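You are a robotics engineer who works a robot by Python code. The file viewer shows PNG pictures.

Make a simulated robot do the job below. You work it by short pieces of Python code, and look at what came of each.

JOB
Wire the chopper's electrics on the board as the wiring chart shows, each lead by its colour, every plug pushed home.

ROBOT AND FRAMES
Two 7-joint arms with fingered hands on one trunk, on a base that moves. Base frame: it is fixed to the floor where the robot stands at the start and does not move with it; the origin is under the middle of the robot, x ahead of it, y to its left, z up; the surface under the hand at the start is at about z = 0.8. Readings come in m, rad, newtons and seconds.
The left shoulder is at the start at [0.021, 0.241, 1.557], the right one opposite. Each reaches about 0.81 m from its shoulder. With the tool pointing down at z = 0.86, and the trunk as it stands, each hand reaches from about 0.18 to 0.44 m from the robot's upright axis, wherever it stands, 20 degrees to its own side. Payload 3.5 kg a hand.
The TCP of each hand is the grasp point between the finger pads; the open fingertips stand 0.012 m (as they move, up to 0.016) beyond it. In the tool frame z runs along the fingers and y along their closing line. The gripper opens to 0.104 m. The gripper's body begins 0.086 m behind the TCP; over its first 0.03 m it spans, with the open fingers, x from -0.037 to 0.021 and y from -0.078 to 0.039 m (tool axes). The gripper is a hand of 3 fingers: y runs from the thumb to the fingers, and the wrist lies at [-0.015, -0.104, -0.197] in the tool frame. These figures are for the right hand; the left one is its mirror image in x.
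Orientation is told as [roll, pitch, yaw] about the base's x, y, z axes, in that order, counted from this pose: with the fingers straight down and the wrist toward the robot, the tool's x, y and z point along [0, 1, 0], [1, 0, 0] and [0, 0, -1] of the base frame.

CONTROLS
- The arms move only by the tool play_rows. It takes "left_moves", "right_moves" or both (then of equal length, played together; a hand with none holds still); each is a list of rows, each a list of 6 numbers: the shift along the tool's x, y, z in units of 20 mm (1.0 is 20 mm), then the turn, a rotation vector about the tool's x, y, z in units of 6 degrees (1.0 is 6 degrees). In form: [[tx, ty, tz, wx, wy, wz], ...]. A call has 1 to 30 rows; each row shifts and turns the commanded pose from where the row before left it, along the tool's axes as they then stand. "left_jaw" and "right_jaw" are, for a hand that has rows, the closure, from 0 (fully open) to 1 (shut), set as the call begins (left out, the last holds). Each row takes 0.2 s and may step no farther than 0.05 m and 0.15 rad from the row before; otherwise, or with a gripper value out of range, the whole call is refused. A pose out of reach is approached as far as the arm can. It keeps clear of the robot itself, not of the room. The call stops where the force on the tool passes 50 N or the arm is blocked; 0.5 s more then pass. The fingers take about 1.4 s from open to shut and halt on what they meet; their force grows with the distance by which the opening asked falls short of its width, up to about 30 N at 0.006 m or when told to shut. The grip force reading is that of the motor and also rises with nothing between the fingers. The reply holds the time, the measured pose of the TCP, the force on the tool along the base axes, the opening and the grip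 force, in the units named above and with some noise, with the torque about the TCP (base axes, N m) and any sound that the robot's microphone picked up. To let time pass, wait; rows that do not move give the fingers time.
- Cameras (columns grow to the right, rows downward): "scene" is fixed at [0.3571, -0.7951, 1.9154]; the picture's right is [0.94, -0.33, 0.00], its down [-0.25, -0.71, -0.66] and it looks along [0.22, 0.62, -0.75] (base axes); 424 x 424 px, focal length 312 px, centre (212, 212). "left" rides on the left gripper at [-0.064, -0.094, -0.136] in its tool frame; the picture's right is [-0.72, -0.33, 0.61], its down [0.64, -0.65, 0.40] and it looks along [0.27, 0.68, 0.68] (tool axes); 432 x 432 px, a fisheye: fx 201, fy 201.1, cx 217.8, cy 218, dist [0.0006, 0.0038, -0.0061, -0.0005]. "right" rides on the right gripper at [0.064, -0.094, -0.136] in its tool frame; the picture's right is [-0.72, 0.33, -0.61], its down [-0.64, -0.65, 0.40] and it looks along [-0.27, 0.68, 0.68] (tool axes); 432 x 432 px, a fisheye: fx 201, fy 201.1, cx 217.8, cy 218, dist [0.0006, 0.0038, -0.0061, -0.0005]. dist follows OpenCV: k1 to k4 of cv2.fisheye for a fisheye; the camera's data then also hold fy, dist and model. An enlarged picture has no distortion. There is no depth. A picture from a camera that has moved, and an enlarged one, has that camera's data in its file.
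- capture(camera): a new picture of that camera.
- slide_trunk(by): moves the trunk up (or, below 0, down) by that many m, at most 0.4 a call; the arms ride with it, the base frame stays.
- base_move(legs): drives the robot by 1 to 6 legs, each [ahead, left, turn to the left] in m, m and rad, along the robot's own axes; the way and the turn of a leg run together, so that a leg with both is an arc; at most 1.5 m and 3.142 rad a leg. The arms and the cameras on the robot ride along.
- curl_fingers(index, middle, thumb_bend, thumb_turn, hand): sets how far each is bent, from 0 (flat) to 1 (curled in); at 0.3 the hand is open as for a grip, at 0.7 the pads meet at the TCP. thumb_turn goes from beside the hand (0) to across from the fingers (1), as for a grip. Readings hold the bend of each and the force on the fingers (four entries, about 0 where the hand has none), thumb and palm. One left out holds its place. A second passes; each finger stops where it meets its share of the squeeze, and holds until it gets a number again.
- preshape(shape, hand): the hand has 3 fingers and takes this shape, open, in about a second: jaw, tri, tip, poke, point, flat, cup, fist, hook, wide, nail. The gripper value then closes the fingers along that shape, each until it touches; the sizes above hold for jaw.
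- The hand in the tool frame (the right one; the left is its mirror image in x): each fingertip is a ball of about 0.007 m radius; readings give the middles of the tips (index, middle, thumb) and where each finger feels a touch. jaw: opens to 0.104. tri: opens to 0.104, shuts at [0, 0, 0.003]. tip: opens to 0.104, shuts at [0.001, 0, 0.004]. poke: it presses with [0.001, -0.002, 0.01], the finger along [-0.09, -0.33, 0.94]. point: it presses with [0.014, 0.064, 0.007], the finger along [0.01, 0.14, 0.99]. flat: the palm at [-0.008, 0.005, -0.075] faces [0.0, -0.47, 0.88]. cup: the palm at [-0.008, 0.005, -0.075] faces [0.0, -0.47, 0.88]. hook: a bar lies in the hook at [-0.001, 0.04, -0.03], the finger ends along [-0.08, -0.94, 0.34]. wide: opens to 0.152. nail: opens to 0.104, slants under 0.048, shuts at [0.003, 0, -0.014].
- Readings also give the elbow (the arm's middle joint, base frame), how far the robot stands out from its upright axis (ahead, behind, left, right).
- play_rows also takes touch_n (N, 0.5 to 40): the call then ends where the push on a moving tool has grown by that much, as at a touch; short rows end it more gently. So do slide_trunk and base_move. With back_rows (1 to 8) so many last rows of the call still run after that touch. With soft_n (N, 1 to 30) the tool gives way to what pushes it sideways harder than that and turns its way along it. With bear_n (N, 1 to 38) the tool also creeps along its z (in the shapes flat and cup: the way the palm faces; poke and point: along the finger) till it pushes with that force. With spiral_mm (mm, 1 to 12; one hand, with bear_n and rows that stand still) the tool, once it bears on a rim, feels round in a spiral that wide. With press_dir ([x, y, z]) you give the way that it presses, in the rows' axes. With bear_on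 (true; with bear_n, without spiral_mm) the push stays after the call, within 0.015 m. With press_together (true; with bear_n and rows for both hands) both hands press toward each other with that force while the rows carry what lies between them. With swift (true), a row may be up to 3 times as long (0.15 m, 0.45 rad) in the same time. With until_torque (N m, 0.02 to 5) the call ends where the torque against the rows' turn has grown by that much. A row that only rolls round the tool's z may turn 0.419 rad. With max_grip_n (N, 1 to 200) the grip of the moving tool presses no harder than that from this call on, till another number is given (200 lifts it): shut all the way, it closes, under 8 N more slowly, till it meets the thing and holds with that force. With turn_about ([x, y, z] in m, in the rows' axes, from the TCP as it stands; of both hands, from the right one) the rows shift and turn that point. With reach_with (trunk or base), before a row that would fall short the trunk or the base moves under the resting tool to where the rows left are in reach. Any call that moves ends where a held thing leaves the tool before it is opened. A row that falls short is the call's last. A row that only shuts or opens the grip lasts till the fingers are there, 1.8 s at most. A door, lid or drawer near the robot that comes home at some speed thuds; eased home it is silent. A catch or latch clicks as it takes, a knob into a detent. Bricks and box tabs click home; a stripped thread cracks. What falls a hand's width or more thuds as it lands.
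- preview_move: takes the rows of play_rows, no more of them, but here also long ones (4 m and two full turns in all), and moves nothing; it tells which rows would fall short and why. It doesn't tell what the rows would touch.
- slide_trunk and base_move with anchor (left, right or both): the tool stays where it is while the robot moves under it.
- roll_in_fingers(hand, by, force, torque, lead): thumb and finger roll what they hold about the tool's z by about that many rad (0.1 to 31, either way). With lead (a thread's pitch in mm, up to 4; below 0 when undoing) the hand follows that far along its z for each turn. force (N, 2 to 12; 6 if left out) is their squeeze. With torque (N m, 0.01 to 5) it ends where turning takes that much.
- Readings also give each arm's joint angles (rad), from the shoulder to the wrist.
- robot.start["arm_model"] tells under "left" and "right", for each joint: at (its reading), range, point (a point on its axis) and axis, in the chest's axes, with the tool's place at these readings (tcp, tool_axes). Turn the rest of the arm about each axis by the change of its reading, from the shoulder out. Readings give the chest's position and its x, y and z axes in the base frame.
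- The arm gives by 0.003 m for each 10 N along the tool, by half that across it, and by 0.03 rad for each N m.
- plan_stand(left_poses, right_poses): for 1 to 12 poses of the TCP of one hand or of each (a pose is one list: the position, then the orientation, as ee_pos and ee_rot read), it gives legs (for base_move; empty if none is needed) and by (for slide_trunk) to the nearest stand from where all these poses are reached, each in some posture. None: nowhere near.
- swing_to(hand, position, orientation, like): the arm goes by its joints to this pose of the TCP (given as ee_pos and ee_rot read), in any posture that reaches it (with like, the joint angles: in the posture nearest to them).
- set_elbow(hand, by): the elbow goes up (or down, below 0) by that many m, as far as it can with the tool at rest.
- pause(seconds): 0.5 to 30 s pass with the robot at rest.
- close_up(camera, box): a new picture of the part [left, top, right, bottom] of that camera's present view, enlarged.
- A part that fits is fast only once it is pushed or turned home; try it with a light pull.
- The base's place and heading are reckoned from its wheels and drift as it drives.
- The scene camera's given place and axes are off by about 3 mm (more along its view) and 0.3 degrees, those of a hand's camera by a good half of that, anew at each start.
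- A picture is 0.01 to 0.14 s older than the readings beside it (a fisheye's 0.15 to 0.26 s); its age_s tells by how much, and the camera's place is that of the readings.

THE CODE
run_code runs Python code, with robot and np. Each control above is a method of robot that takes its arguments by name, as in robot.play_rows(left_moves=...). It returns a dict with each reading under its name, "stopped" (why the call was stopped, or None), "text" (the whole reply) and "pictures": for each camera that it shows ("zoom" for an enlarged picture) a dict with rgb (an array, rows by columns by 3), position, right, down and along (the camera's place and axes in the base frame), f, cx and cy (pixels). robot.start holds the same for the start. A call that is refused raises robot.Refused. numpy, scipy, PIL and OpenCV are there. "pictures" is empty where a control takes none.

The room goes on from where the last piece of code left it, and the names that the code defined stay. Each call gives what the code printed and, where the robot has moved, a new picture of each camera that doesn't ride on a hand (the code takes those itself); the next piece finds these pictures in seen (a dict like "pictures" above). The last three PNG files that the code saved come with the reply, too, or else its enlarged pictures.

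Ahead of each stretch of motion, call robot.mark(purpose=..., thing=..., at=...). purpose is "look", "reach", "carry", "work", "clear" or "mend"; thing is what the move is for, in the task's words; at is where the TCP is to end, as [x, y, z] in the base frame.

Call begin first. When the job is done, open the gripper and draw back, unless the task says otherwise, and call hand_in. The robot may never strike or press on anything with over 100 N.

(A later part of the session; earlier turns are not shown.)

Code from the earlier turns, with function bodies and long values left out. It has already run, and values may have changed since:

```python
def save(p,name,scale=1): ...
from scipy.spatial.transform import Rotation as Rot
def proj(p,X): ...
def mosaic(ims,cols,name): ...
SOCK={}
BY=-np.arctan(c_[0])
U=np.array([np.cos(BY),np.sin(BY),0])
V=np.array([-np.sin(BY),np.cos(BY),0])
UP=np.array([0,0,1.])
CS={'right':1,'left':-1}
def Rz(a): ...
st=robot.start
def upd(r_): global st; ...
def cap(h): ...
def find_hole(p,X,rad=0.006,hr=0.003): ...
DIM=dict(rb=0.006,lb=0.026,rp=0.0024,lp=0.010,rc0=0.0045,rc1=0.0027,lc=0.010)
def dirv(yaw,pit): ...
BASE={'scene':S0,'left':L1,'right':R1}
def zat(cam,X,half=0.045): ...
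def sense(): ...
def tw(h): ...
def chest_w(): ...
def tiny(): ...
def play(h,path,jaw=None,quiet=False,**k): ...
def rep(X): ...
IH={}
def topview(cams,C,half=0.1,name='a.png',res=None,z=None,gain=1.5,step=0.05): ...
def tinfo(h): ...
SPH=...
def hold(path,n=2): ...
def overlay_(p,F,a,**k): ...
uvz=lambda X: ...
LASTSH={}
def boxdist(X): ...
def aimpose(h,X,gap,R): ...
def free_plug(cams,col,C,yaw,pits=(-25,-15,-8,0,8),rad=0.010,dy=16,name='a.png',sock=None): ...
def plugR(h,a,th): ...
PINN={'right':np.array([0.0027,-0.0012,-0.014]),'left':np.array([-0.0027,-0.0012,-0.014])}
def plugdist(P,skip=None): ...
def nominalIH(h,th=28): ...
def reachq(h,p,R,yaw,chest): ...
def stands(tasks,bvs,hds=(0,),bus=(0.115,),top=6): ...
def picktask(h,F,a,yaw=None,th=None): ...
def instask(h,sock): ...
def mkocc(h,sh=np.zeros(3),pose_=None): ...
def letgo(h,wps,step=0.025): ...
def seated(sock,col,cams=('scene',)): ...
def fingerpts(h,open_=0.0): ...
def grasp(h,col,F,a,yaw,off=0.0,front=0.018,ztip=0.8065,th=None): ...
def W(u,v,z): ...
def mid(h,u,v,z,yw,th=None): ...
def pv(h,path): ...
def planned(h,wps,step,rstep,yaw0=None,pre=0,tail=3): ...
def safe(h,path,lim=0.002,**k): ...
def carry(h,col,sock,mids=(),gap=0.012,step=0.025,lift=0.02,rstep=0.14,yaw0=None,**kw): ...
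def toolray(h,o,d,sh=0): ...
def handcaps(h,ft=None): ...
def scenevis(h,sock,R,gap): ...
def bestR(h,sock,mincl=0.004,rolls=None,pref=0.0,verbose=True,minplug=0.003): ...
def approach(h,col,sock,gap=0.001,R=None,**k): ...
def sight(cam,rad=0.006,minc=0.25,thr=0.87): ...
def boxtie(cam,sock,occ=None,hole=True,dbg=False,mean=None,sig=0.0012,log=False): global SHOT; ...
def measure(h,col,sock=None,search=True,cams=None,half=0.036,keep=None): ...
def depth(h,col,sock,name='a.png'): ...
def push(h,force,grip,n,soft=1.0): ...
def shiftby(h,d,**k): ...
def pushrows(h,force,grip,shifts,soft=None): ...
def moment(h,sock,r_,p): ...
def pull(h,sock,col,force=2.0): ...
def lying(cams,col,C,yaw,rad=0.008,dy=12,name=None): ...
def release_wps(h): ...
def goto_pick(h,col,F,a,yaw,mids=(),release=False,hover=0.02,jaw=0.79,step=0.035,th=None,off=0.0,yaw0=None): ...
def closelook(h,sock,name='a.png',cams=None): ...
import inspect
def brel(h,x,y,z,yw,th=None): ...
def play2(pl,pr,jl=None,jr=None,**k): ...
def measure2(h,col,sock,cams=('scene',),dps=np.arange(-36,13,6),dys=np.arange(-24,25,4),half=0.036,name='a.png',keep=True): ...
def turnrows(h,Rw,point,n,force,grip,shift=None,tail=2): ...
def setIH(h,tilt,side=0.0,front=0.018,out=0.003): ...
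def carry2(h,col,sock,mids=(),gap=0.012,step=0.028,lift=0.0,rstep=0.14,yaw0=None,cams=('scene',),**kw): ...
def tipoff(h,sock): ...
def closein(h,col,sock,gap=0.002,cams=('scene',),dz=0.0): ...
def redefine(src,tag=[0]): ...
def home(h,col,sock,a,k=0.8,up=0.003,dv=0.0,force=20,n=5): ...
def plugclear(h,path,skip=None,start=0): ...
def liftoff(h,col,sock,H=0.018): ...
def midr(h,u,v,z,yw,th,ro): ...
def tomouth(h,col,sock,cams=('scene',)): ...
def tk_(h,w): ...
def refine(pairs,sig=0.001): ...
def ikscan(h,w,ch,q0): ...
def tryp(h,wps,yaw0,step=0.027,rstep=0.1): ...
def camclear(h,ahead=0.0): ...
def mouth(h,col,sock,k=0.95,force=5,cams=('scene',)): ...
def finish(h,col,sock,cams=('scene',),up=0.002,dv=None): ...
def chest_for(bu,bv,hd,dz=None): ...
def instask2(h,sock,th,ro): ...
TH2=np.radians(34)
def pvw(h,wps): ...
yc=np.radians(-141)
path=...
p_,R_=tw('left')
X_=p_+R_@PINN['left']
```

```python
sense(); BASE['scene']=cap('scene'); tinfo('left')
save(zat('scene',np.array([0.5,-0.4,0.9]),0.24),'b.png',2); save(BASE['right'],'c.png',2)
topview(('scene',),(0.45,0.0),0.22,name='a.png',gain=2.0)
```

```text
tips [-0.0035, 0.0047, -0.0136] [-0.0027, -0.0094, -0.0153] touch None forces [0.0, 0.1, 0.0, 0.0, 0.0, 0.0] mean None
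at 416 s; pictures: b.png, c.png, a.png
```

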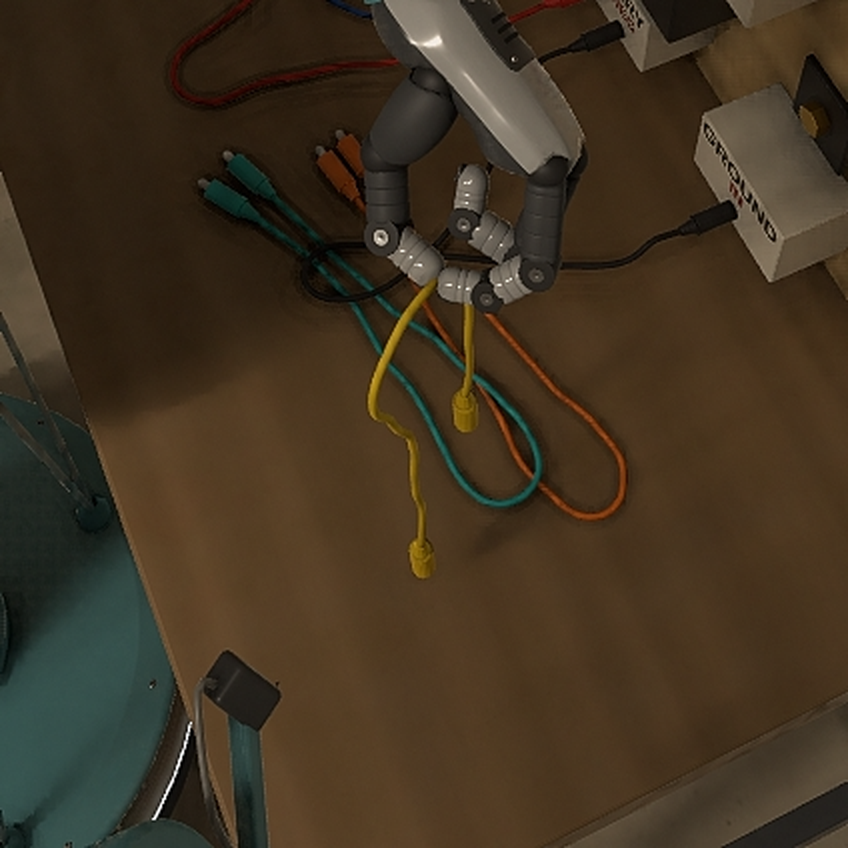

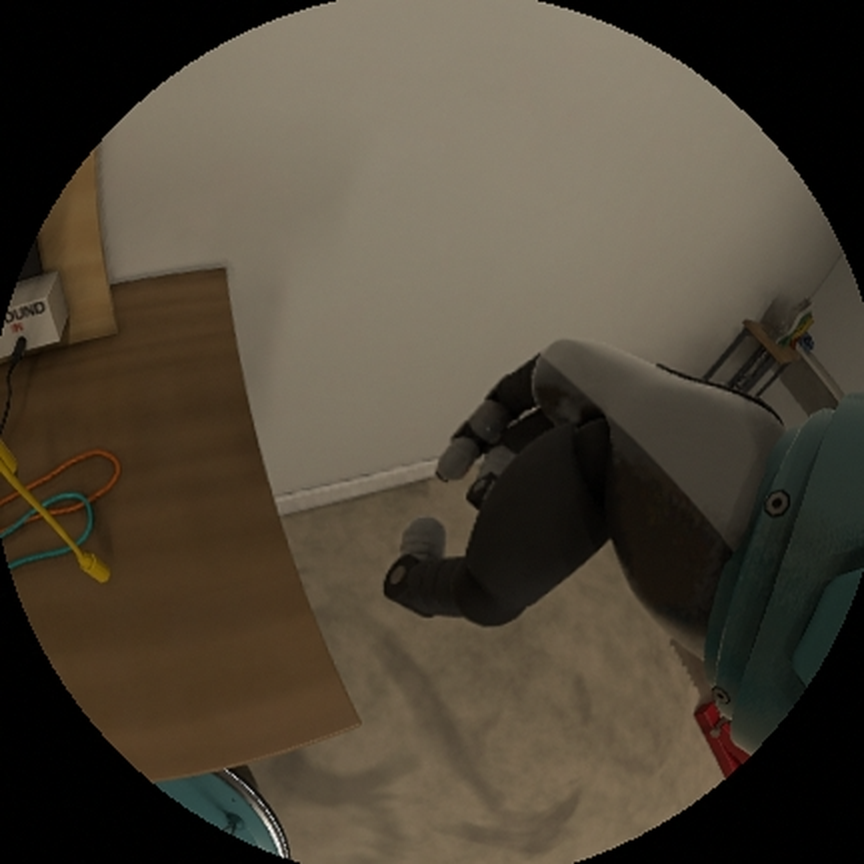

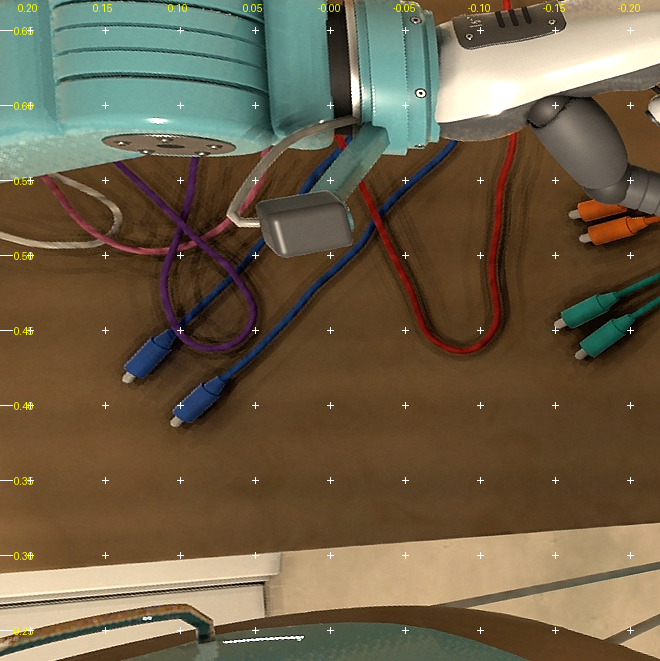

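```python
for w in ([(0.41,-0.44,1.07,-145,42),(0.375,-0.33,0.96,-152,33),(0.365,-0.2,0.88,-152,25),(0.365,-0.03,0.845,-145,20),(0.375,0.19,0.806,-130,15)],
          [(0.42,-0.44,1.07,-150,45),(0.385,-0.33,0.96,-155,35),(0.37,-0.2,0.88,-150,25),(0.37,-0.05,0.84,-135,20),(0.38,0.19,0.806,-120,12)]):
    wl=[mid('left',*x[:4],np.radians(x[4])) for x in w]; r_=tryp('left',wl,np.radians(-134),0.032,0.12); print(r_)
    if 'every' in r_[1]: break
path=planned('left',wl,0.032,0.12,np.radians(-134),tail=0)
robot.mark(purpose='carry',thing='yellow lead, laid free on the table',at=rep(path[-1][0]))
safe('left',path); tinfo('left'); BASE['scene']=cap('scene')
topview(('scene',),(0.42,0.0),0.24,name='a.png',gain=2.0)
```

```text
(28, 'every row is in reach')
clear {'table': 0.012, 'board': 0.161, 'cam': 0.297, 'wall': 0.193, 'knob': 0.145, 'ik': 0.0, 'margin': 0.201} end q [-0.78  0.71  0.45  1.64  1.72 -1.   -1.2 ]
t 422.8 stopped None | pos [0.3619 0.2138 0.8061] rot [-0.265 -0.002 -0.696] F [-0.4, -0.5, -0.8] w 0.0 grip 4.3 [0.1, 0.0, 0.0, 0.1, 0.0, 0.0]
   left joints allow a turn about the tool's z of: [2.443, -0.175]
   err mm [ 1.4 -2.6  0.9] deg [-0.06  0.02  0.12] q [-1.077, 1.265, 0.119, 1.656, 2.677, -0.478, -1.723]
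   tips [-0.0035, 0.0047, -0.0136] [-0.0021, -0.0083, -0.0164] touch None forces [0.1, 0.0, 0.0, 0.1, 0.0, 0.0] mean None
at 423 s; pictures: scene, a.png
```

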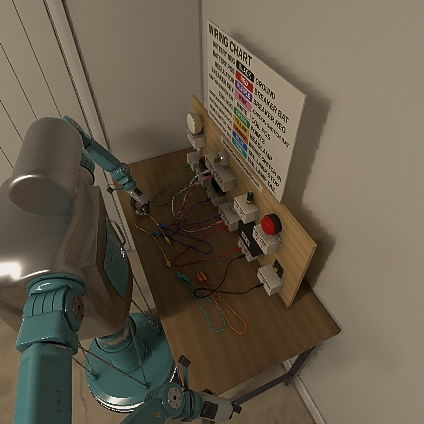

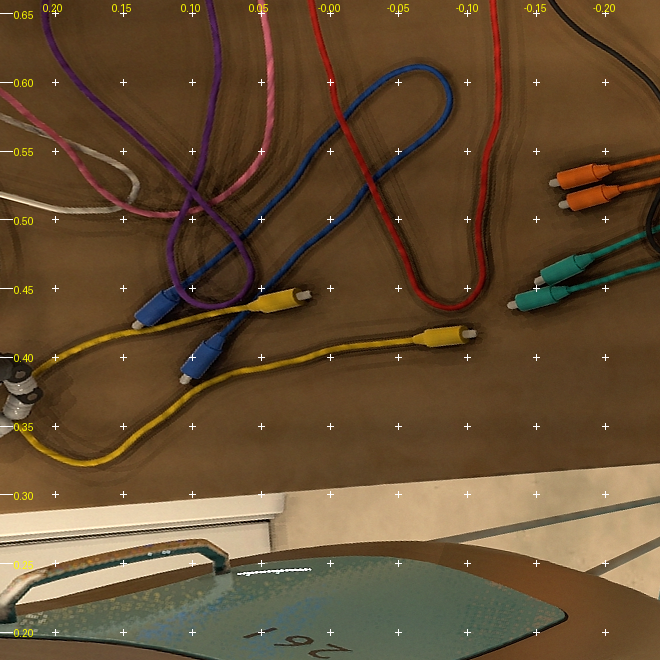

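```python
Fy,ay,yy=lying(('scene',),'yellow',(0.417,-0.086),np.radians(-86),rad=0.008)
nominalIH('left'); p_,R_=tw('left'); y0_=np.radians(-130)
robot.mark(purpose='clear',thing='yellow cord',at=rep(p_+0.03*UP))
_,pg,Rg,_=picktask('left',Fy,ay,yy,TH2); pg=pg-0.003*Rg[:,1]
path=planned('left',[(p_+0.004*UP,R_,y0_),(p_+0.03*UP-0.01*V,R_,y0_),mid('left',0.40,0.03,0.875,-100,np.radians(27)),(pg+0.045*UP,Rg,yy),(pg+0.02*UP,Rg,yy)],0.028,0.14,y0_,pre=1)
robot.mark(purpose='reach',thing='yellow lead',at=rep(pg)); safe('left',path,jaw=0.81); BASE['scene']=cap('scene')
Fy,ay,yy=lying(('left',),'yellow',(Fy-0.013*ay)[:2],yy,name='a.png')
topview(('left','scene'),(0.42,-0.085),0.05,name='b.png',gain=1.8,step=0.025,z=0.803)
```

```text
lying yellow ('scene',) (0.58, [0.95]) F [ 0.417  -0.0982  0.8061] yaw -84.1
clear {'table': 0.013, 'board': 0.235, 'cam': 0.383, 'wall': 0.207, 'knob': 0.13, 'ik': 0.0, 'margin': 0.209} end q [-0.62  0.22 -0.17  2.1   0.25 -0.55  0.59]
t 427.4 stopped None | pos [ 0.4134 -0.0885  0.8118] rot [-0.59  -0.003  0.101] F [-0.4, 0.2, -0.1] w 0.0205 grip 0.0 [0.0, 0.1, 0.0, 0.0, 0.0, 0.0]
   left joints allow a turn about the tool's z of: [5.236, -0.349]
   err mm [-1.8 -1.3  0.1] deg [ 0.2  -0.15 -0.11] q [-0.621, 0.223, -0.178, 2.079, 0.244, -0.527, 0.59]
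  lying yellow ('left',) (0.36, [0.25]) F [ 0.4211 -0.0907  0.8061] yaw -72.9
at 427 s; pictures: scene, a.png, b.png
```

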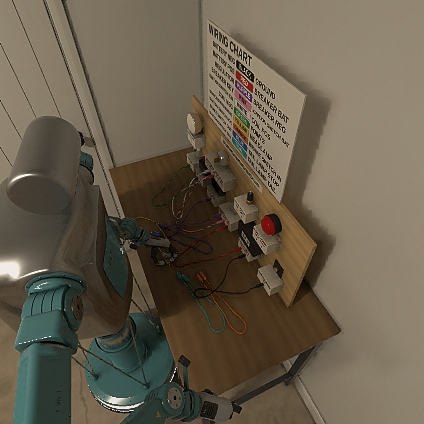

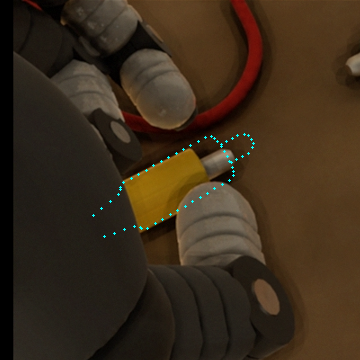

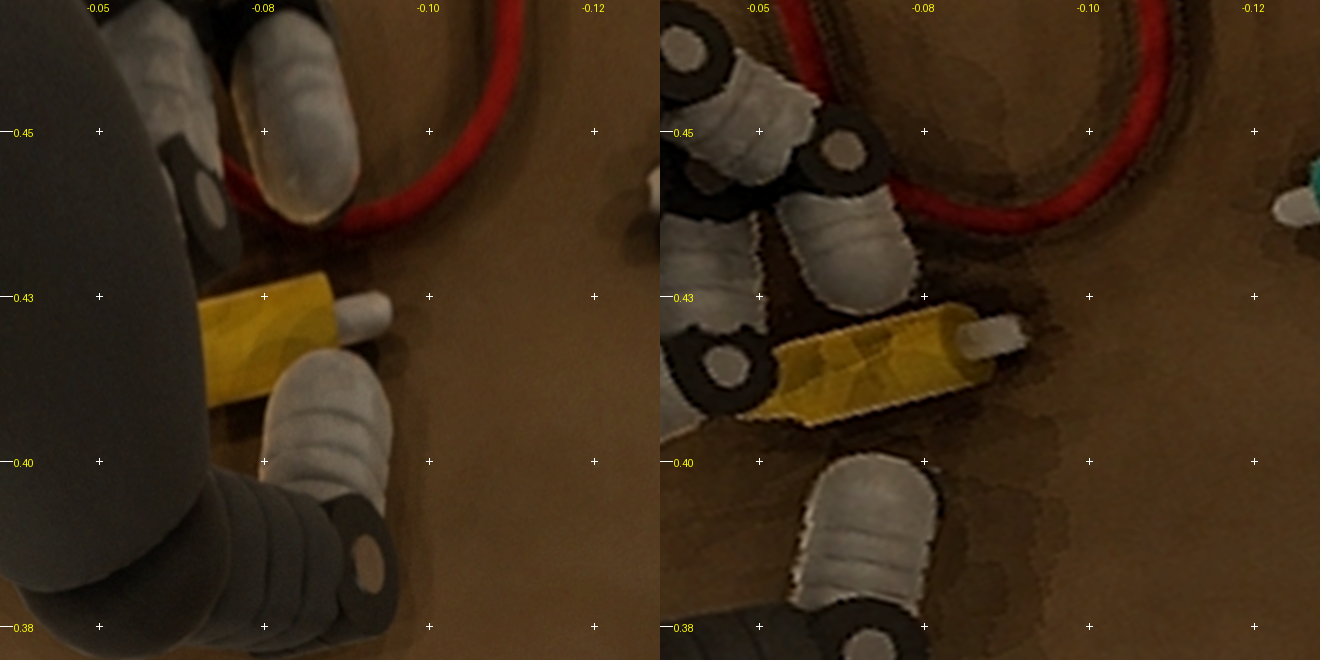

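```python
Fy,ay,yy=lying(('left',),'yellow',(0.4175,-0.0715),np.radians(-79),rad=0.004,dy=6,name='b.png')
Fs_,_,ys_=lying(('scene',),'yellow',(0.4165,-0.0705),np.radians(-79),rad=0.004,dy=6)
assert np.linalg.norm(Fy-Fs_)<0.006
grasp('left','yellow',Fy,ay,yy,off=-0.001,front=0.021,ztip=0.807,th=TH2)
setIH('left',29,-1,0.019,0.003)
for ro in (0,-15,-25): 
    t_=instask2('left','head',29,ro); print(ro,reachq(*t_,chest_w())[0].round(2))
```

```text
lying yellow ('left',) (0.44, [0.58]) F [ 0.4185 -0.0847  0.8061] yaw -75.2
  lying yellow ('scene',) (0.6, [0.85]) F [ 0.4179 -0.0832  0.8061] yaw -75.8
  down: err [0.4 1.6 0.9] F [0.3, -0.1, 0.3] [0.7, 0.0, 0.0, 0.0, 0.1, 0.0] tips z [0.8077, 0.8082]
   tips [-0.0034, 0.0105, -0.0139] [-0.0032, -0.0131, -0.0153] touch [[-0.0019, 0.0069, -0.0114], None, [-0.0011, -0.0095, -0.0119]] forces [5.2, 0.0, 0.0, 0.0, 5.7, 0.1] mean [-0.26, -0.19, 3.46]
  closed: w 0.0085 tips z [0.8078, 0.8089]
  plug ['left'] [84] shift [0. 0. 0.] 0 tip(tool) [-28.7  -4.6   0.6] own-only [-28.7  -4.6   0.6] tilt 30.8 side -1.4 front 19.2 off y -1.8 out 0.5 F z 0.8095
0 0.46
-15 0.51
-25 0.54
at 431 s; pictures: scene, b.png, a.png
```

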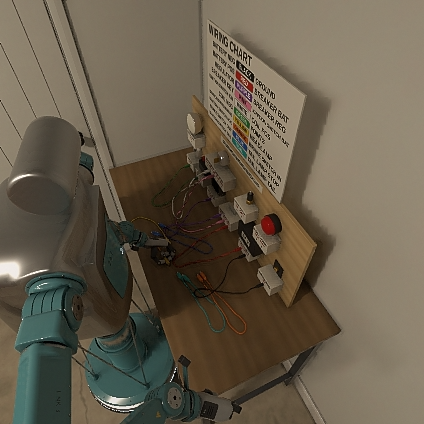

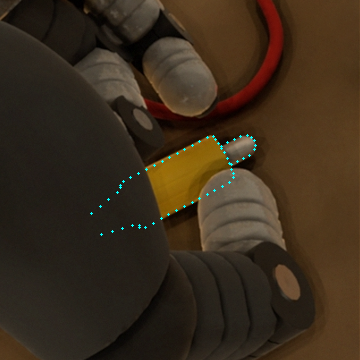

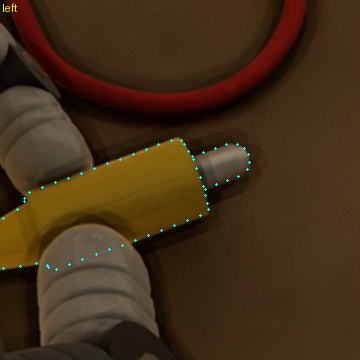

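```python
carry2('left','yellow','head',lift=0.024,mids=[mid('left',0.45,-0.02,0.90,-62,np.radians(33)),mid('left',0.505,0.17,0.99,-30,np.radians(32)),mid('left',0.585,0.315,1.022,-3,np.radians(30))],rolls=[0],yaw0=yy,step=0.032);
topview(('scene',),(0.47,0.1),0.2,name='b.png',gain=2.0)
```

```text
head: hand tilt 29 roll 0 clearance 0.0145 to plugs 0.1598 plug pitch 0.0 scene sees 1.00
Traceback (most recent call last):
  File "code205", line 2, in <module>
    carry2('left','yellow','head',lift=0.024,mids=[mid('left',0.45,-0.02,0.90,-62,np.radians(33)),mid('left',0.505,0.17,0.99,-30,np.radians(32)),mid('left',0.585,0.315,1.022,-3,np.radians(30))],rolls=[0],yaw0=yy,step=0.032);
    ~~~~~~^^^^^^^^^^^^^^^^^^^^^^^^^^^^^^^^^^^^^^^^^^^^^^^^^^^^^^^^^^^^^^^^^^^^^^^^^^^^^^^^^^^^^^^^^^^^^^^^^^^^^^^^^^^^^^^^^^^^^^^^^^^^^^^^^^^^^^^^^^^^^^^^^^^^^^^^^^^^^^^^^^^^^^^^^^^^^^^^^^^^^^^^^^^^^^^^^^^^^^^^^^^^^^^^^^^^^
  File "code83", line 6, in planned
    raise RuntimeError(t)
RuntimeError: left hand would fall short: row 8, 9 (row 8: joint 4 at its end (1 is at the shoulder); short by 0.006 m and 0.017 rad; another posture of the arm reaches the last pose; with reach_with the robot looks for a place from which the rows are in reach)
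at 431 s; pictures: scene
```

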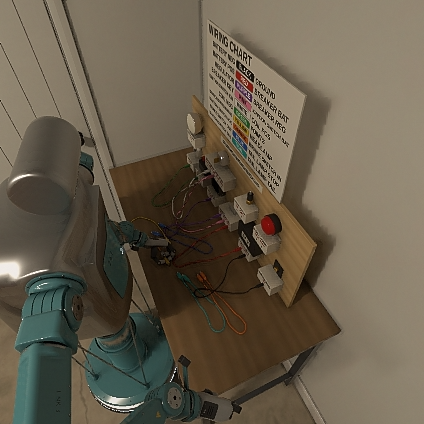

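```python
carry2('left','yellow','head',lift=0.024,mids=[mid('left',0.45,-0.01,0.875,-66,np.radians(33)),mid('left',0.505,0.19,0.935,-38,np.radians(32)),mid('left',0.58,0.315,1.015,-5,np.radians(30))],rolls=[0],yaw0=yy,step=0.032);
topview(('scene',),(0.47,0.1),0.2,name='b.png',gain=2.0)
```

```text
head: hand tilt 29 roll 0 clearance 0.0145 to plugs 0.1598 plug pitch 0.0 scene sees 1.00
clear {'table': -0.002, 'board': 0.038, 'cam': 0.059, 'wall': 0.195, 'knob': 0.246, 'ik': 0.0, 'margin': 0.182} end q [ 0.34  0.4   0.61  1.76 -0.26 -1.53  1.25]
t 435.8 stopped None | pos [0.6333 0.381  1.0209] rot [-0.504 -0.003  1.667] F [0.7, -0.1, -0.4] w 0.0074 grip 5.1 [4.4, 0.0, 0.0, 0.0, 4.7, 0.1]
   left joints allow a turn about the tool's z of: [1.571, -2.443]
   err mm [ 0.6 -1.4 -0.7] deg [0.09 0.2  0.08] q [0.129, 0.735, 0.368, 1.758, 0.045, -1.573, 1.662]
   tips [-0.0034, 0.0105, -0.0139] [-0.0019, -0.0128, -0.0153] touch [[-0.0037, 0.0056, -0.013], None, [-0.0009, -0.0068, -0.0143]] forces [4.4, 0.0, 0.0, 0.0, 4.7, 0.1] mean [0.23, -0.01, -0.46]
   cand 110 [76. 36.] tip-hole uvz [-12.9   0.3   0.7] axis yaw,pitch [-2.2  7.4]
   cand 110 [76. 36.] tip-hole uvz [-12.9   0.4   0.7] axis yaw,pitch [-2.2  7.5]
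   cand 110 [76. 36.] tip-hole uvz [-12.9   0.4   0.6] axis yaw,pitch [-2.2  7.2]
  plug ['left', 'scene'] shift [-1.9  1.5  0.5] 1 tilt 21.3 side -3.3 front 20.1 off y 1.0 out 5.3
at 438 s; pictures: scene, a.png, b.png
```

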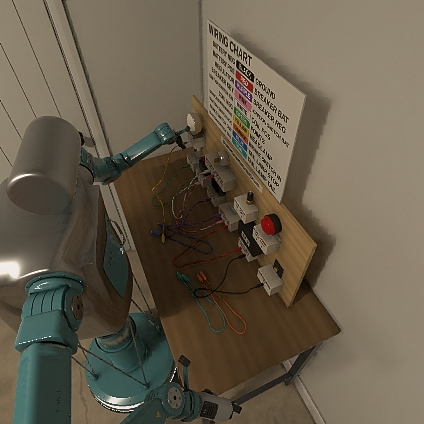

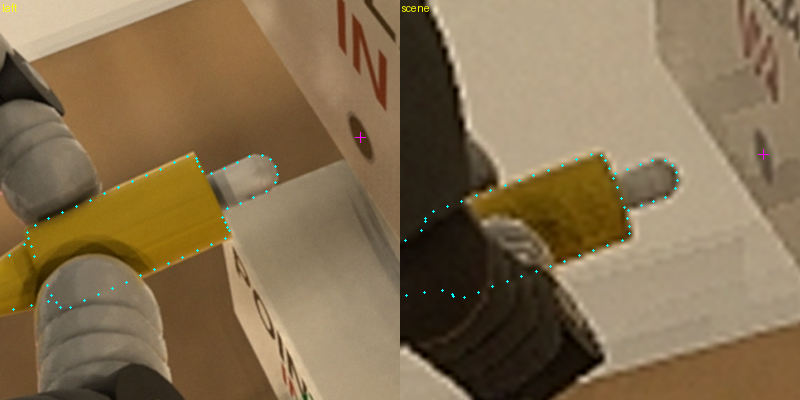

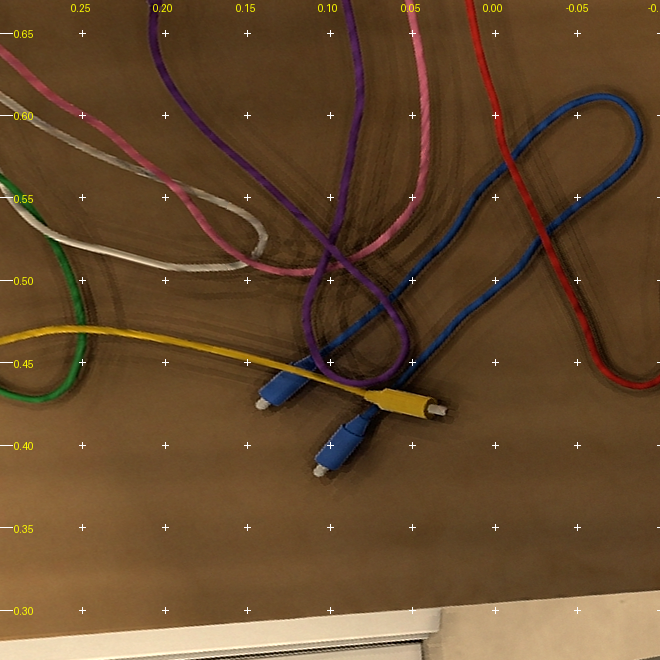

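```python
def closein2(h,col,sock,gap=0.0025,k=0.8,cams=('scene',)):
    p,R=tw(h); Ft,at=IH[h]; a=R@at; rv=np.cross(a,U)*k; tip=p+R@(Ft+DIM['lp']*at); d=-gap*U-tipoff(h,sock)
    n=max(1,int(np.ceil(np.linalg.norm(d)/0.005)),int(np.ceil(np.linalg.norm(rv)/0.04)))
    path=[(tip+d*i/n+Rot.from_rotvec(rv*i/n).as_matrix()@(p-tip),Rot.from_rotvec(rv*i/n).as_matrix()@R) for i in range(n+1)]
    pe,Re=path[-1]; SP=SPH*[CS[h],1,1,1]; cl=min(boxdist(pe+LASTSH[h]+0.013*U+Re@s[:3])-s[3] for s in SP[[1,2,5,6,-1]]); t=pv(h,path); print('  clearance when home %.4f'%cl,t[:120])
    assert cl>0.003 and 'every' in t
    play(h,hold(path,3),quiet=True); BASE['scene']=cap('scene')
    return measure2(h,col,sock,cams=cams,dps=(-8,-4,0,4),dys=(-6,-3,0,3,6),ss=0.05,side0=IH[h][1][1])
F_,a_=closein2('left','yellow','head'); closelook('left','head',name='b.png')
if np.linalg.norm(uvz(tipoff('left','head'))[1:])<0.0035: F_,a_=mouth('left','yellow','head'); closelook('left','head',name='c.png')
```

```text
clearance when home 0.0139 every row is in reach
   cand 99 [73. 31.] tip-hole uvz [-1.9  1.8 -0.6] axis yaw,pitch [1.2 1.8]
   cand 99 [73. 31.] tip-hole uvz [-1.8  1.8 -0.6] axis yaw,pitch [1.3 1.7]
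   cand 99 [73. 31.] tip-hole uvz [-1.8  1.8 -0.6] axis yaw,pitch [1.2 1.8]
  plug ['left', 'scene'] shift [-2.   1.5  0.5] 0 tilt 21.1 side -1.4 front 19.5 off y 2.0 out 5.9
  centred by [-0.9 -2.4  1.6]
  push 5 N: moved uvz [4.5 0.  2. ] F [-1.1 -0.4  0. ] mean [-0.3 -0.1 -0.4] grip 4.4 touch [[-0.0028, 0.0052, -0.013], None, [-0.0015, -0.0066, -0.0126]] [] None
   cand 94 [71. 26.] tip-hole uvz [ 0.6  2.2 -1.1] axis yaw,pitch [ 7.  -5.8]
   cand 93 [71. 26.] tip-hole uvz [ 0.6  2.1 -1.1] axis yaw,pitch [ 6.9 -5.7]
   cand 93 [71. 26.] tip-hole uvz [ 0.7  2.2 -1.2] axis yaw,pitch [ 6.8 -5.5]
  plug ['left', 'scene'] shift [-2.1  1.4  0.5] 0 tilt 28.7 side 4.3 front 20.3 off y 1.1 out 5.4
   touch uvz [[-28.9, 4.9, 6.2], [-29.4, -6.9, 5.3]] F uvz [-0.3 -0.1 -0.4] torque [-0.01, -0.03, 0.02]
at 442 s; pictures: scene, b.png, a.png, c.png
```

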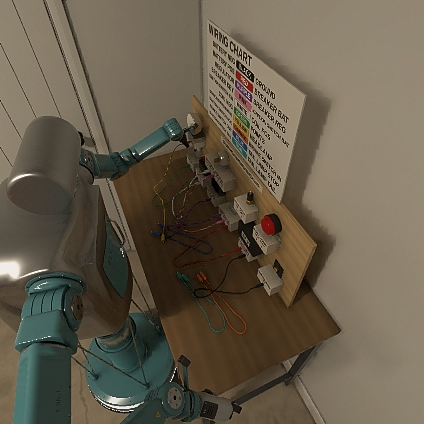

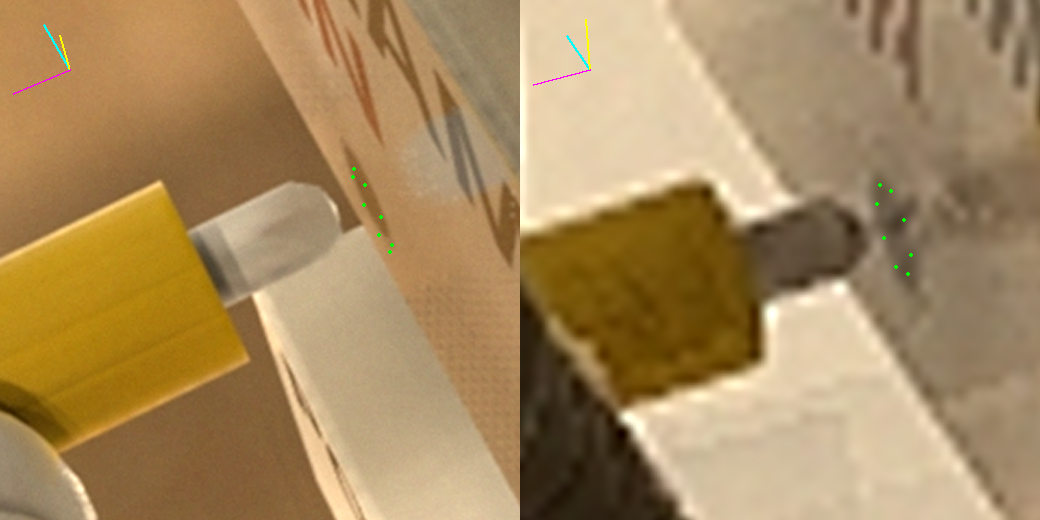

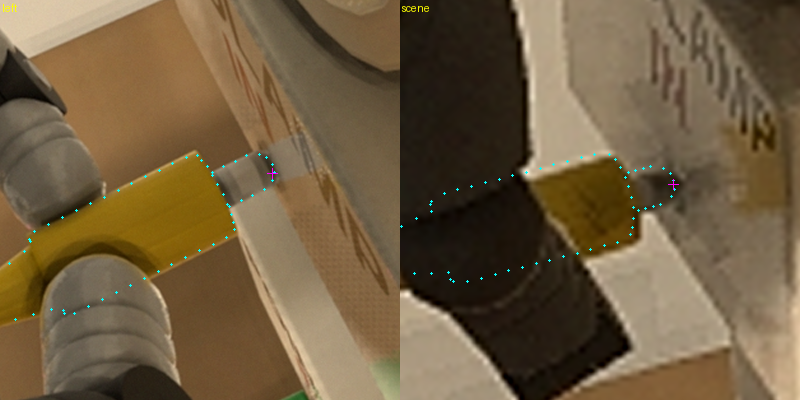

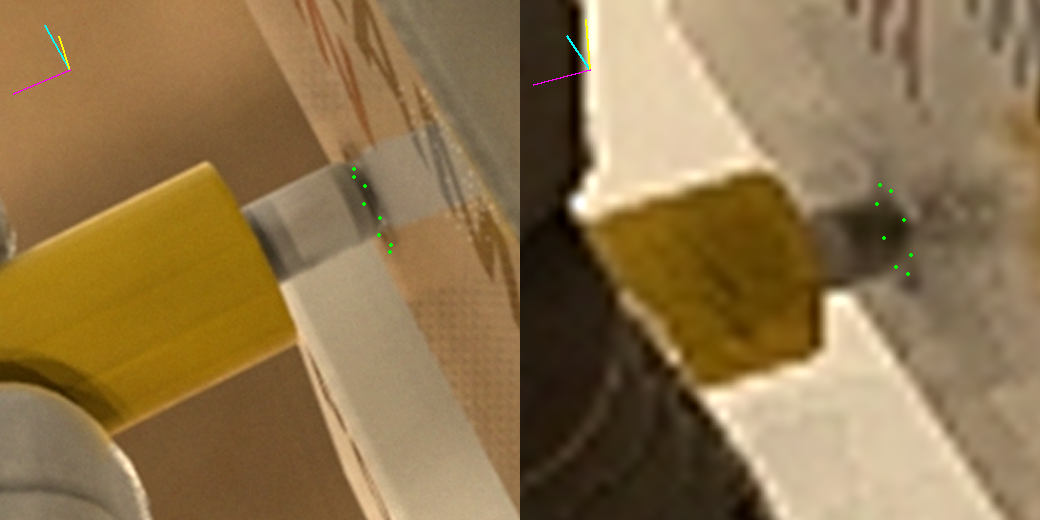

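```python
ok=home('left','yellow','head',Rz(np.radians(3))@U,up=-0.003,dv=0.0)
BASE['scene']=cap('scene'); topview(('scene',),(0.43,0.06),0.075,name='b.png',gain=2.0,step=0.025)
```

```text
turned [-0.1  0.2 -1.8] F [-12.3   0.2   1.1] grip 25.7 ['heard: snap'] None
  gap 0.0 mm, aside 0.0, angle -3, score 59 | pinch uvz [-19.7  -1.2   4.5]
   touch uvz [[-18.5, 5.1, 0.5], [-18.5, -6.4, 1.5]] F uvz [-10.8   0.3   0.8] torque [-0.01, -0.14, -0.04]
  pull: F 2.2 moved mm -3.6 [] None
at 444 s; pictures: scene, a.png, b.png
```

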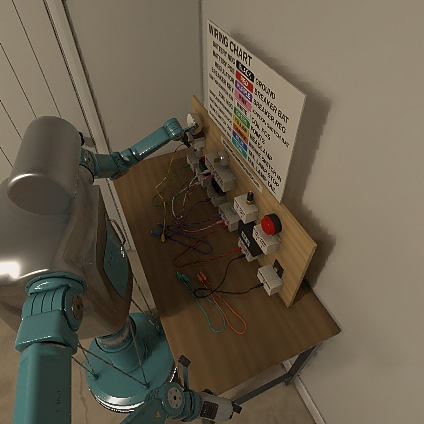

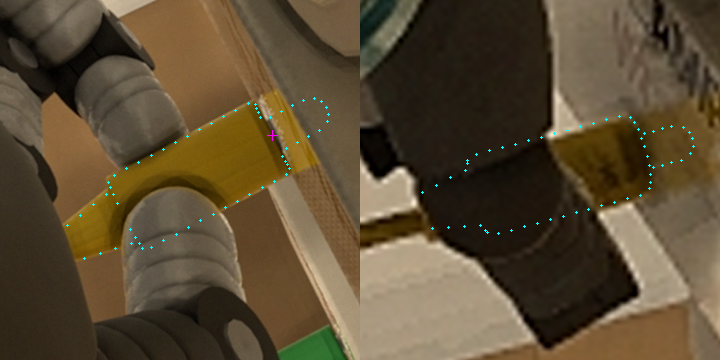

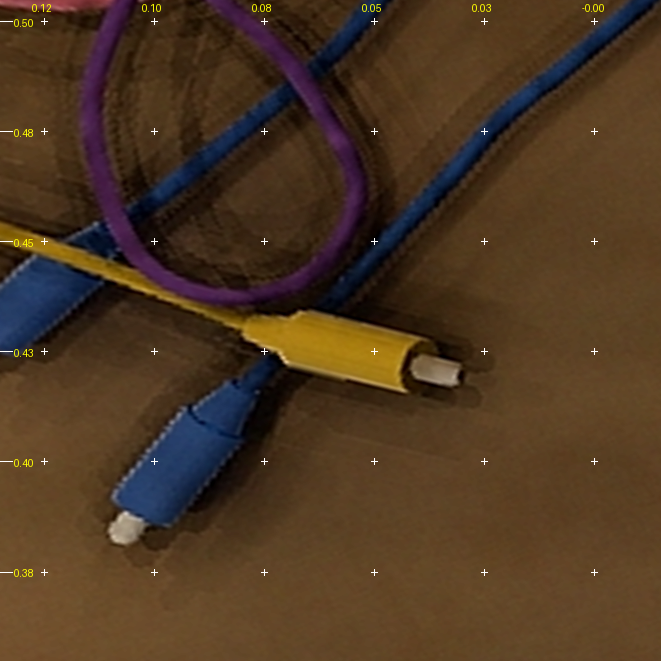

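```python
closelook('left','head',name='c.png')
yy=np.radians(-104); ay=dirv(yy,np.radians(-10)); Fy=np.array([0.4205,0.0415,0.806]); nominalIH('left')
robot.mark(purpose='clear',thing='yellow lead',at=rep(tw('left')[0]-0.026*U+0.022*UP))
goto_pick('left','yellow',Fy+0.002*ay,ay,yy-np.radians(8),mids=[mid('left',0.555,0.31,1.035,-15),mid('left',0.47,0.16,0.93,-75,np.radians(27))],release=True,th=TH2,jaw=0.80,off=-0.003,step=0.032,hover=0.024)
BASE['scene']=cap('scene')
Fy,ay=free_plug(('left','scene'),'yellow',(Fy-0.013*ay)[:2],yy,pits=(-15,-10,-5,0),rad=0.006,dy=8,name='a.png')
topview(('left',),(0.43,0.05),0.045,name='b.png',gain=1.8,step=0.025,z=0.804)
```

```text
clear {'table': 0.024, 'board': 0.016, 'cam': 0.045, 'wall': 0.197, 'knob': 0.192, 'ik': 0.0, 'margin': 0.271} end q [-0.53  0.33  0.32  1.97  1.11 -1.03 -0.47]
t 450.1 stopped None | pos [0.419  0.0551 0.8166] rot [-0.414 -0.002 -0.387] F [0.9, 0.4, 0.3] w 0.0211 grip 0.0 [0.1, 0.0, 0.0, 0.0, 0.1, 0.0]
   left joints allow a turn about the tool's z of: [3.142, -1.222]
   err mm [-4.2  2.6 -2.5] deg [ 0.27 -0.18 -0.18] q [-0.607, 0.583, 0.154, 1.965, 1.194, -0.77, -0.344]
plug yellow ['left', 'scene'] 0.67 [0.69, 0.54] F [0.4212 0.0367 0.8056] yaw -103.2 pitch -8.3 rear z 0.8094
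at 450 s; pictures: scene, c.png, a.png, b.png
```

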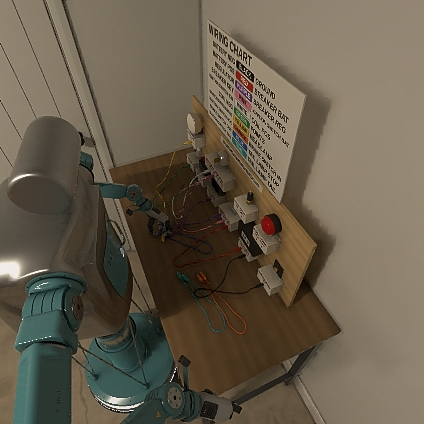

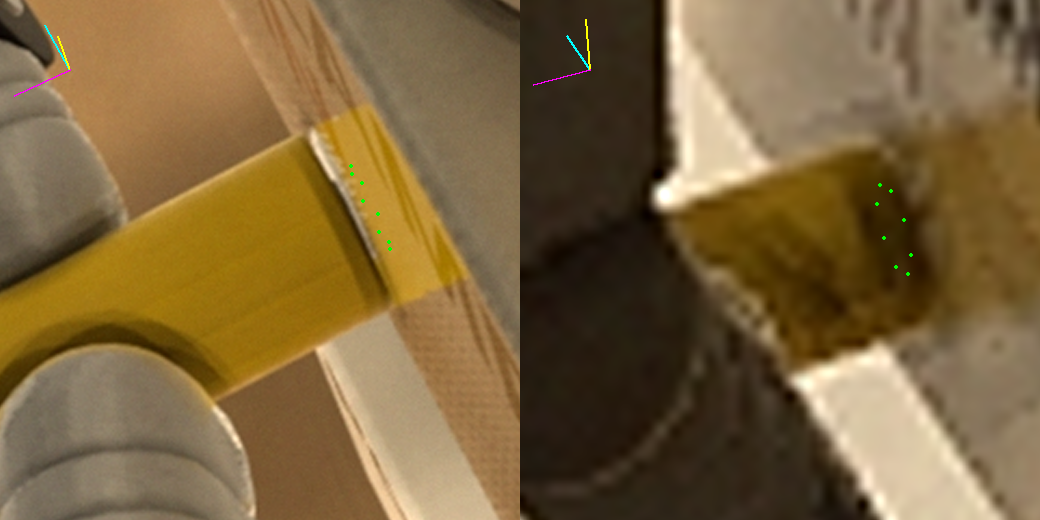

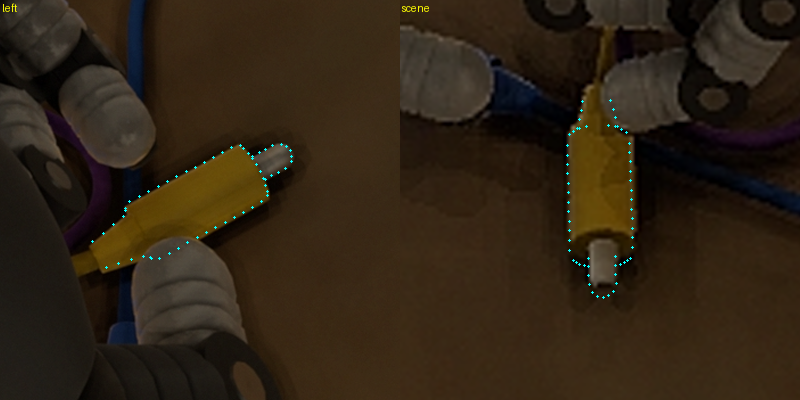

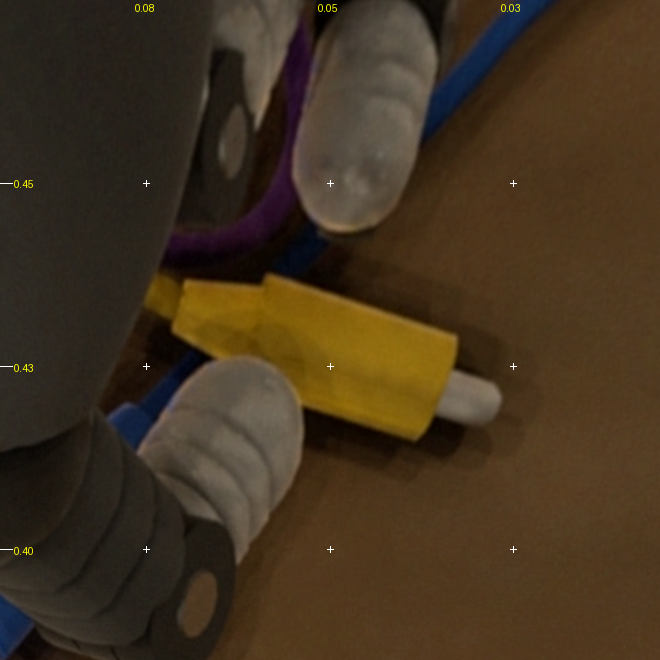

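```python
yy=np.arctan2(ay[1],ay[0])
grasp('left','yellow',Fy,ay,yy-np.radians(7),off=-0.003,front=0.0175,ztip=0.8078,th=np.radians(26))
liftoff('left','yellow','ihead',0.024)
BASE['scene']=cap('scene'); Ft,at=IH['left']; p_,R_=tw('left'); X_=p_+R_@(Ft-0.013*at)
mosaic([overlay_(zat(c,X_,0.06),p_+R_@Ft,R_@at,h=0.05,size=400,gain=2.0) for c in ('left','scene')],2,'b.png')
```

```text
down: err [ 3.8 -1.7  0.6] F [0.4, 0.8, 4.5] [0.0, 1.2, 0.0, 0.0, 0.0, 0.0] tips z [0.8086, 0.8094]
   tips [-0.0042, 0.0113, -0.0137] [-0.0021, -0.0129, -0.0146] touch [[-0.0037, 0.0054, -0.0134], None, [-0.002, -0.0071, -0.0153]] forces [3.7, 0.0, 0.1, 0.1, 3.7, 0.1] mean [1.29, -0.77, 3.1]
  closed: w 0.009 tips z [0.8091, 0.8089]
  plug ['left'] [78] shift [0. 0. 0.] 0 tip(tool) [-26.1  -1.4  -0.4] own-only [-26.1  -1.4  -0.4] tilt 30.7 side 2.8 front 16.2 off y -1.0 out 0.7 F z 0.8074
   tips [-0.0042, 0.0102, -0.0146] [-0.0036, -0.0113, -0.0155] touch [[-0.0039, 0.0055, -0.0142], None, [-0.003, -0.0068, -0.0154]] forces [9.9, 0.1, 0.0, 0.1, 9.9, 0.1] mean None
at 455 s; pictures: scene, a.png, b.png
```

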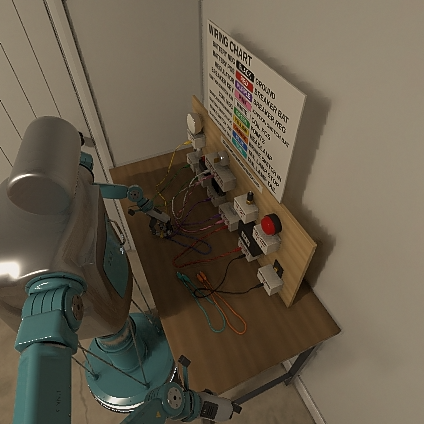

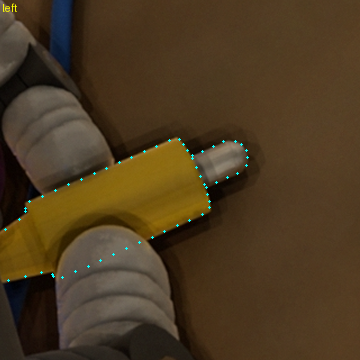

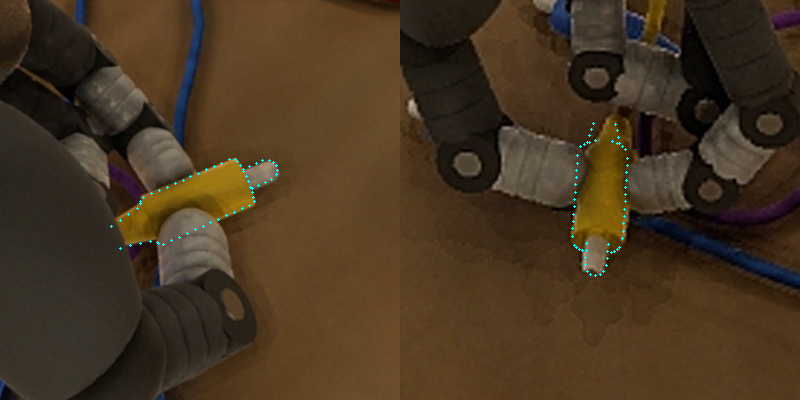

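```python
setIH('left',27,-1,0.0165,0.002)
Ri=bestR('left','ihead',rolls=np.arange(10,41,2)); pi_,_=aimpose('left',SOCK['ihead'],-0.012,Ri)
for dz in (0,0.06,0.1): 
    c_,Rc_=chest_w(); print(dz,reachq('left',pi_,Ri,BY,(c_+dz*UP,Rc_))[:2])
mids_=[mid('left',0.47,0.07,0.885,-80,np.radians(27)),midr('left',0.53,0.14,0.97,-35,27,8),midr('left',0.595,0.15,1.03,-3,27,20)]
print(tryp('left',mids_+[(pi_,Ri,BY)],np.radians(-110),0.03,0.14))
```

```text
ihead: hand tilt 27 roll 24 clearance 0.0115 to plugs 0.0034 plug pitch 0.4 scene sees 0.89
0 (np.float64(0.08174786672630824), array([ 0.4538,  0.3363,  0.2866,  1.8599, -0.0296, -1.9234,  1.6734]))
0.06 (np.float64(0.2643725255598961), array([ 0.3394,  0.3367,  0.2573,  1.781 ,  0.0025, -1.7415,  1.7507]))
0.1 (np.float64(0.3911072988581076), array([ 0.285 ,  0.3366,  0.2313,  1.7048,  0.0119, -1.6151,  1.7955]))
(19, 'every row is in reach')
at 455 s; pictures: scene
```

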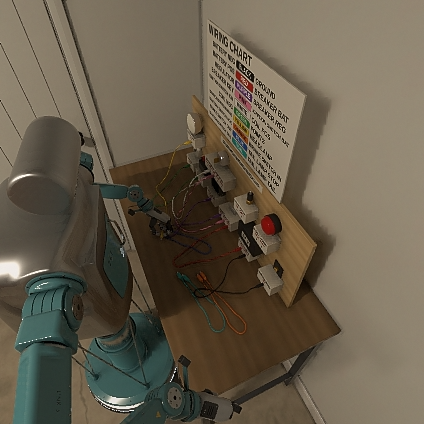

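```python
upd(robot.slide_trunk(by=0.06)); sense(); print(st['chest position'],st['stopped'])
carry2('left','yellow','ihead',mids=[mid('left',0.47,0.07,0.91,-80,np.radians(27)),midr('left',0.53,0.14,0.98,-35,27,8),midr('left',0.595,0.15,1.033,-3,27,20)],rolls=np.arange(10,41,2),yaw0=np.radians(-110),step=0.032);
```

```text
[0.1438, -0.1913, 1.3586] None
  ihead: hand tilt 27 roll 24 clearance 0.0115 to plugs 0.0034 plug pitch 0.4 scene sees 0.89
clear {'table': 0.081, 'board': 0.036, 'cam': 0.077, 'wall': 0.254, 'knob': 0.183, 'ik': 0.0, 'margin': 0.179} end q [ 0.32  0.18  0.39  1.85 -0.15 -1.76  1.58]
t 460.4 stopped None | pos [0.65   0.1889 1.0218] rot [-0.462  0.42   1.663] F [0.1, -0.1, -1.0] w 0.0072 grip 11.7 [10.1, 0.1, 0.0, 0.0, 10.0, 0.1]
   left joints allow a turn about the tool's z of: [6.283, -2.618]
   err mm [ 0.9 -1.1  1.6] deg [-0.16  0.45 -0.18] q [0.312, 0.215, 0.356, 1.843, -0.108, -1.768, 1.618]
   tips [-0.0057, 0.0094, -0.0141] [-0.0034, -0.0126, -0.0155] touch [[-0.0039, 0.0055, -0.0138], None, [-0.0041, -0.0066, -0.0149]] forces [10.1, 0.1, 0.0, 0.0, 10.0, 0.1] mean [0.14, 0.4, -0.44]
   cand 108 [74. 35.] tip-hole uvz [-12.3  -0.4   0.1] axis yaw,pitch [-2.1  0.7]
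   cand 108 [74. 35.] tip-hole uvz [-12.3  -0.4   0.1] axis yaw,pitch [-2.1  0.7]
   cand 108 [74. 35.] tip-hole uvz [-12.3  -0.4   0. ] axis yaw,pitch [-2.1  0.7]
  plug ['left', 'scene'] shift [-2.   1.6  0.2] 0 tilt 27.1 side -3.1 front 16.4 off y 1.2 out 3.6
at 461 s; pictures: scene, a.png
```

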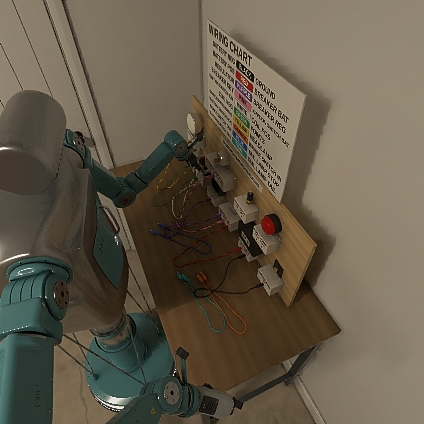

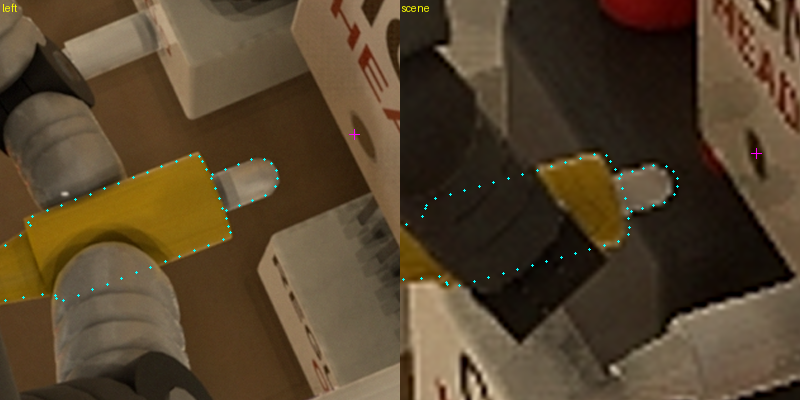

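```python
pc=zat('left',SOCK['ihead'],0.03); pc['position']=pc['position']+LASTSH['left']
print(find_hole(pc,SOCK['ihead'],rad=0.004), proj(pc,SOCK['ihead'])); tiny()
```

```text
(np.float64(227.06855320119783), np.float64(217.57045797643002), 0.9155150055885315, array([0.6849, 0.1958, 1.0374])) [220.2356 216.895 ]
at 461 s; pictures: t.png
```

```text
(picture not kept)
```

```python
src_=inspect.getsource(measure2).replace("; LASTSH[h]=sh; p=p+sh","""
    pc=zat(h,X,0.03); pc['position']=pc['position']+sh; s2=tie(pc,X,rad=0.004,thr=0.82)[1] if tipoff(h,sock)@U<-0.0012 else None
    if s2 is not None: sh=sh+s2; nh+=10
    elif keep: sh=LASTSH[h]
    LASTSH[h]=sh; p=p+sh""")
redefine(src_)
F_,a_=measure2('left','yellow','ihead',dps=(-4,0,4),dys=(-3,0,3),ss=0.05)
F_,a_=closein2('left','yellow','ihead'); closelook('left','ihead',name='b.png')
if np.linalg.norm(uvz(tipoff('left','ihead'))[1:])<0.0035: F_,a_=mouth('left','yellow','ihead'); closelook('left','ihead',name='c.png')
```

```text
cand 115 [74. 45.] tip-hole uvz [-13.1   0.3  -0.4] axis yaw,pitch [-2.2  1.1]
   cand 115 [74. 45.] tip-hole uvz [-13.1   0.3  -0.4] axis yaw,pitch [-2.3  1.1]
   cand 115 [74. 45.] tip-hole uvz [-13.1   0.3  -0.4] axis yaw,pitch [-2.3  1. ]
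  plug ['left', 'scene'] shift [-2.9  2.1  0.2] 10 tilt 26.8 side -3.3 front 16.4 off y 1.6 out 4.0
  clearance when home 0.0128 every row is in reach
   cand 104 [74. 31.] tip-hole uvz [-0.8  0.5 -1.6] axis yaw,pitch [ 0.5 -0.5]
   cand 104 [74. 31.] tip-hole uvz [-0.8  0.5 -1.6] axis yaw,pitch [ 0.5 -0.5]
   cand 104 [74. 31.] tip-hole uvz [-0.8  0.5 -1.6] axis yaw,pitch [ 0.5 -0.4]
  plug ['left', 'scene'] shift [-2.2  1.5  0.2] 10 tilt 27.2 side -2.2 front 16.5 off y 0.5 out 3.7
  centred by [-0.8 -1.1  1.3]
  push 5 N: moved uvz [ 3.2 -0.8  1.8] F [-1.6 -1.   0.4] mean [-0.6 -0.4 -0. ] grip 9.9 touch [[-0.0033, 0.006, -0.0138], None, [-0.0039, -0.0071, -0.0151]] [] None
   cand 111 [74. 37.] tip-hole uvz [ 0.8 -1.   0.3] axis yaw,pitch [ 1.7 -2.8]
   cand 111 [74. 37.] tip-hole uvz [ 0.8 -1.   0.3] axis yaw,pitch [ 1.7 -2.8]
   cand 111 [74. 37.] tip-hole uvz [ 0.7 -1.   0.3] axis yaw,pitch [ 1.7 -2.8]
  plug ['left', 'scene'] shift [-2.2  1.5  0.2] 0 tilt 28.9 side -0.1 front 17.9 off y 0.5 out 2.8
   touch uvz [[-26.6, 5.5, 0.5], [-26.0, -5.8, 7.1]] F uvz [-0.6 -0.4 -0. ] torque [0.02, -0.02, -0.04]
at 463 s; pictures: scene, b.png, a.png, c.png
```

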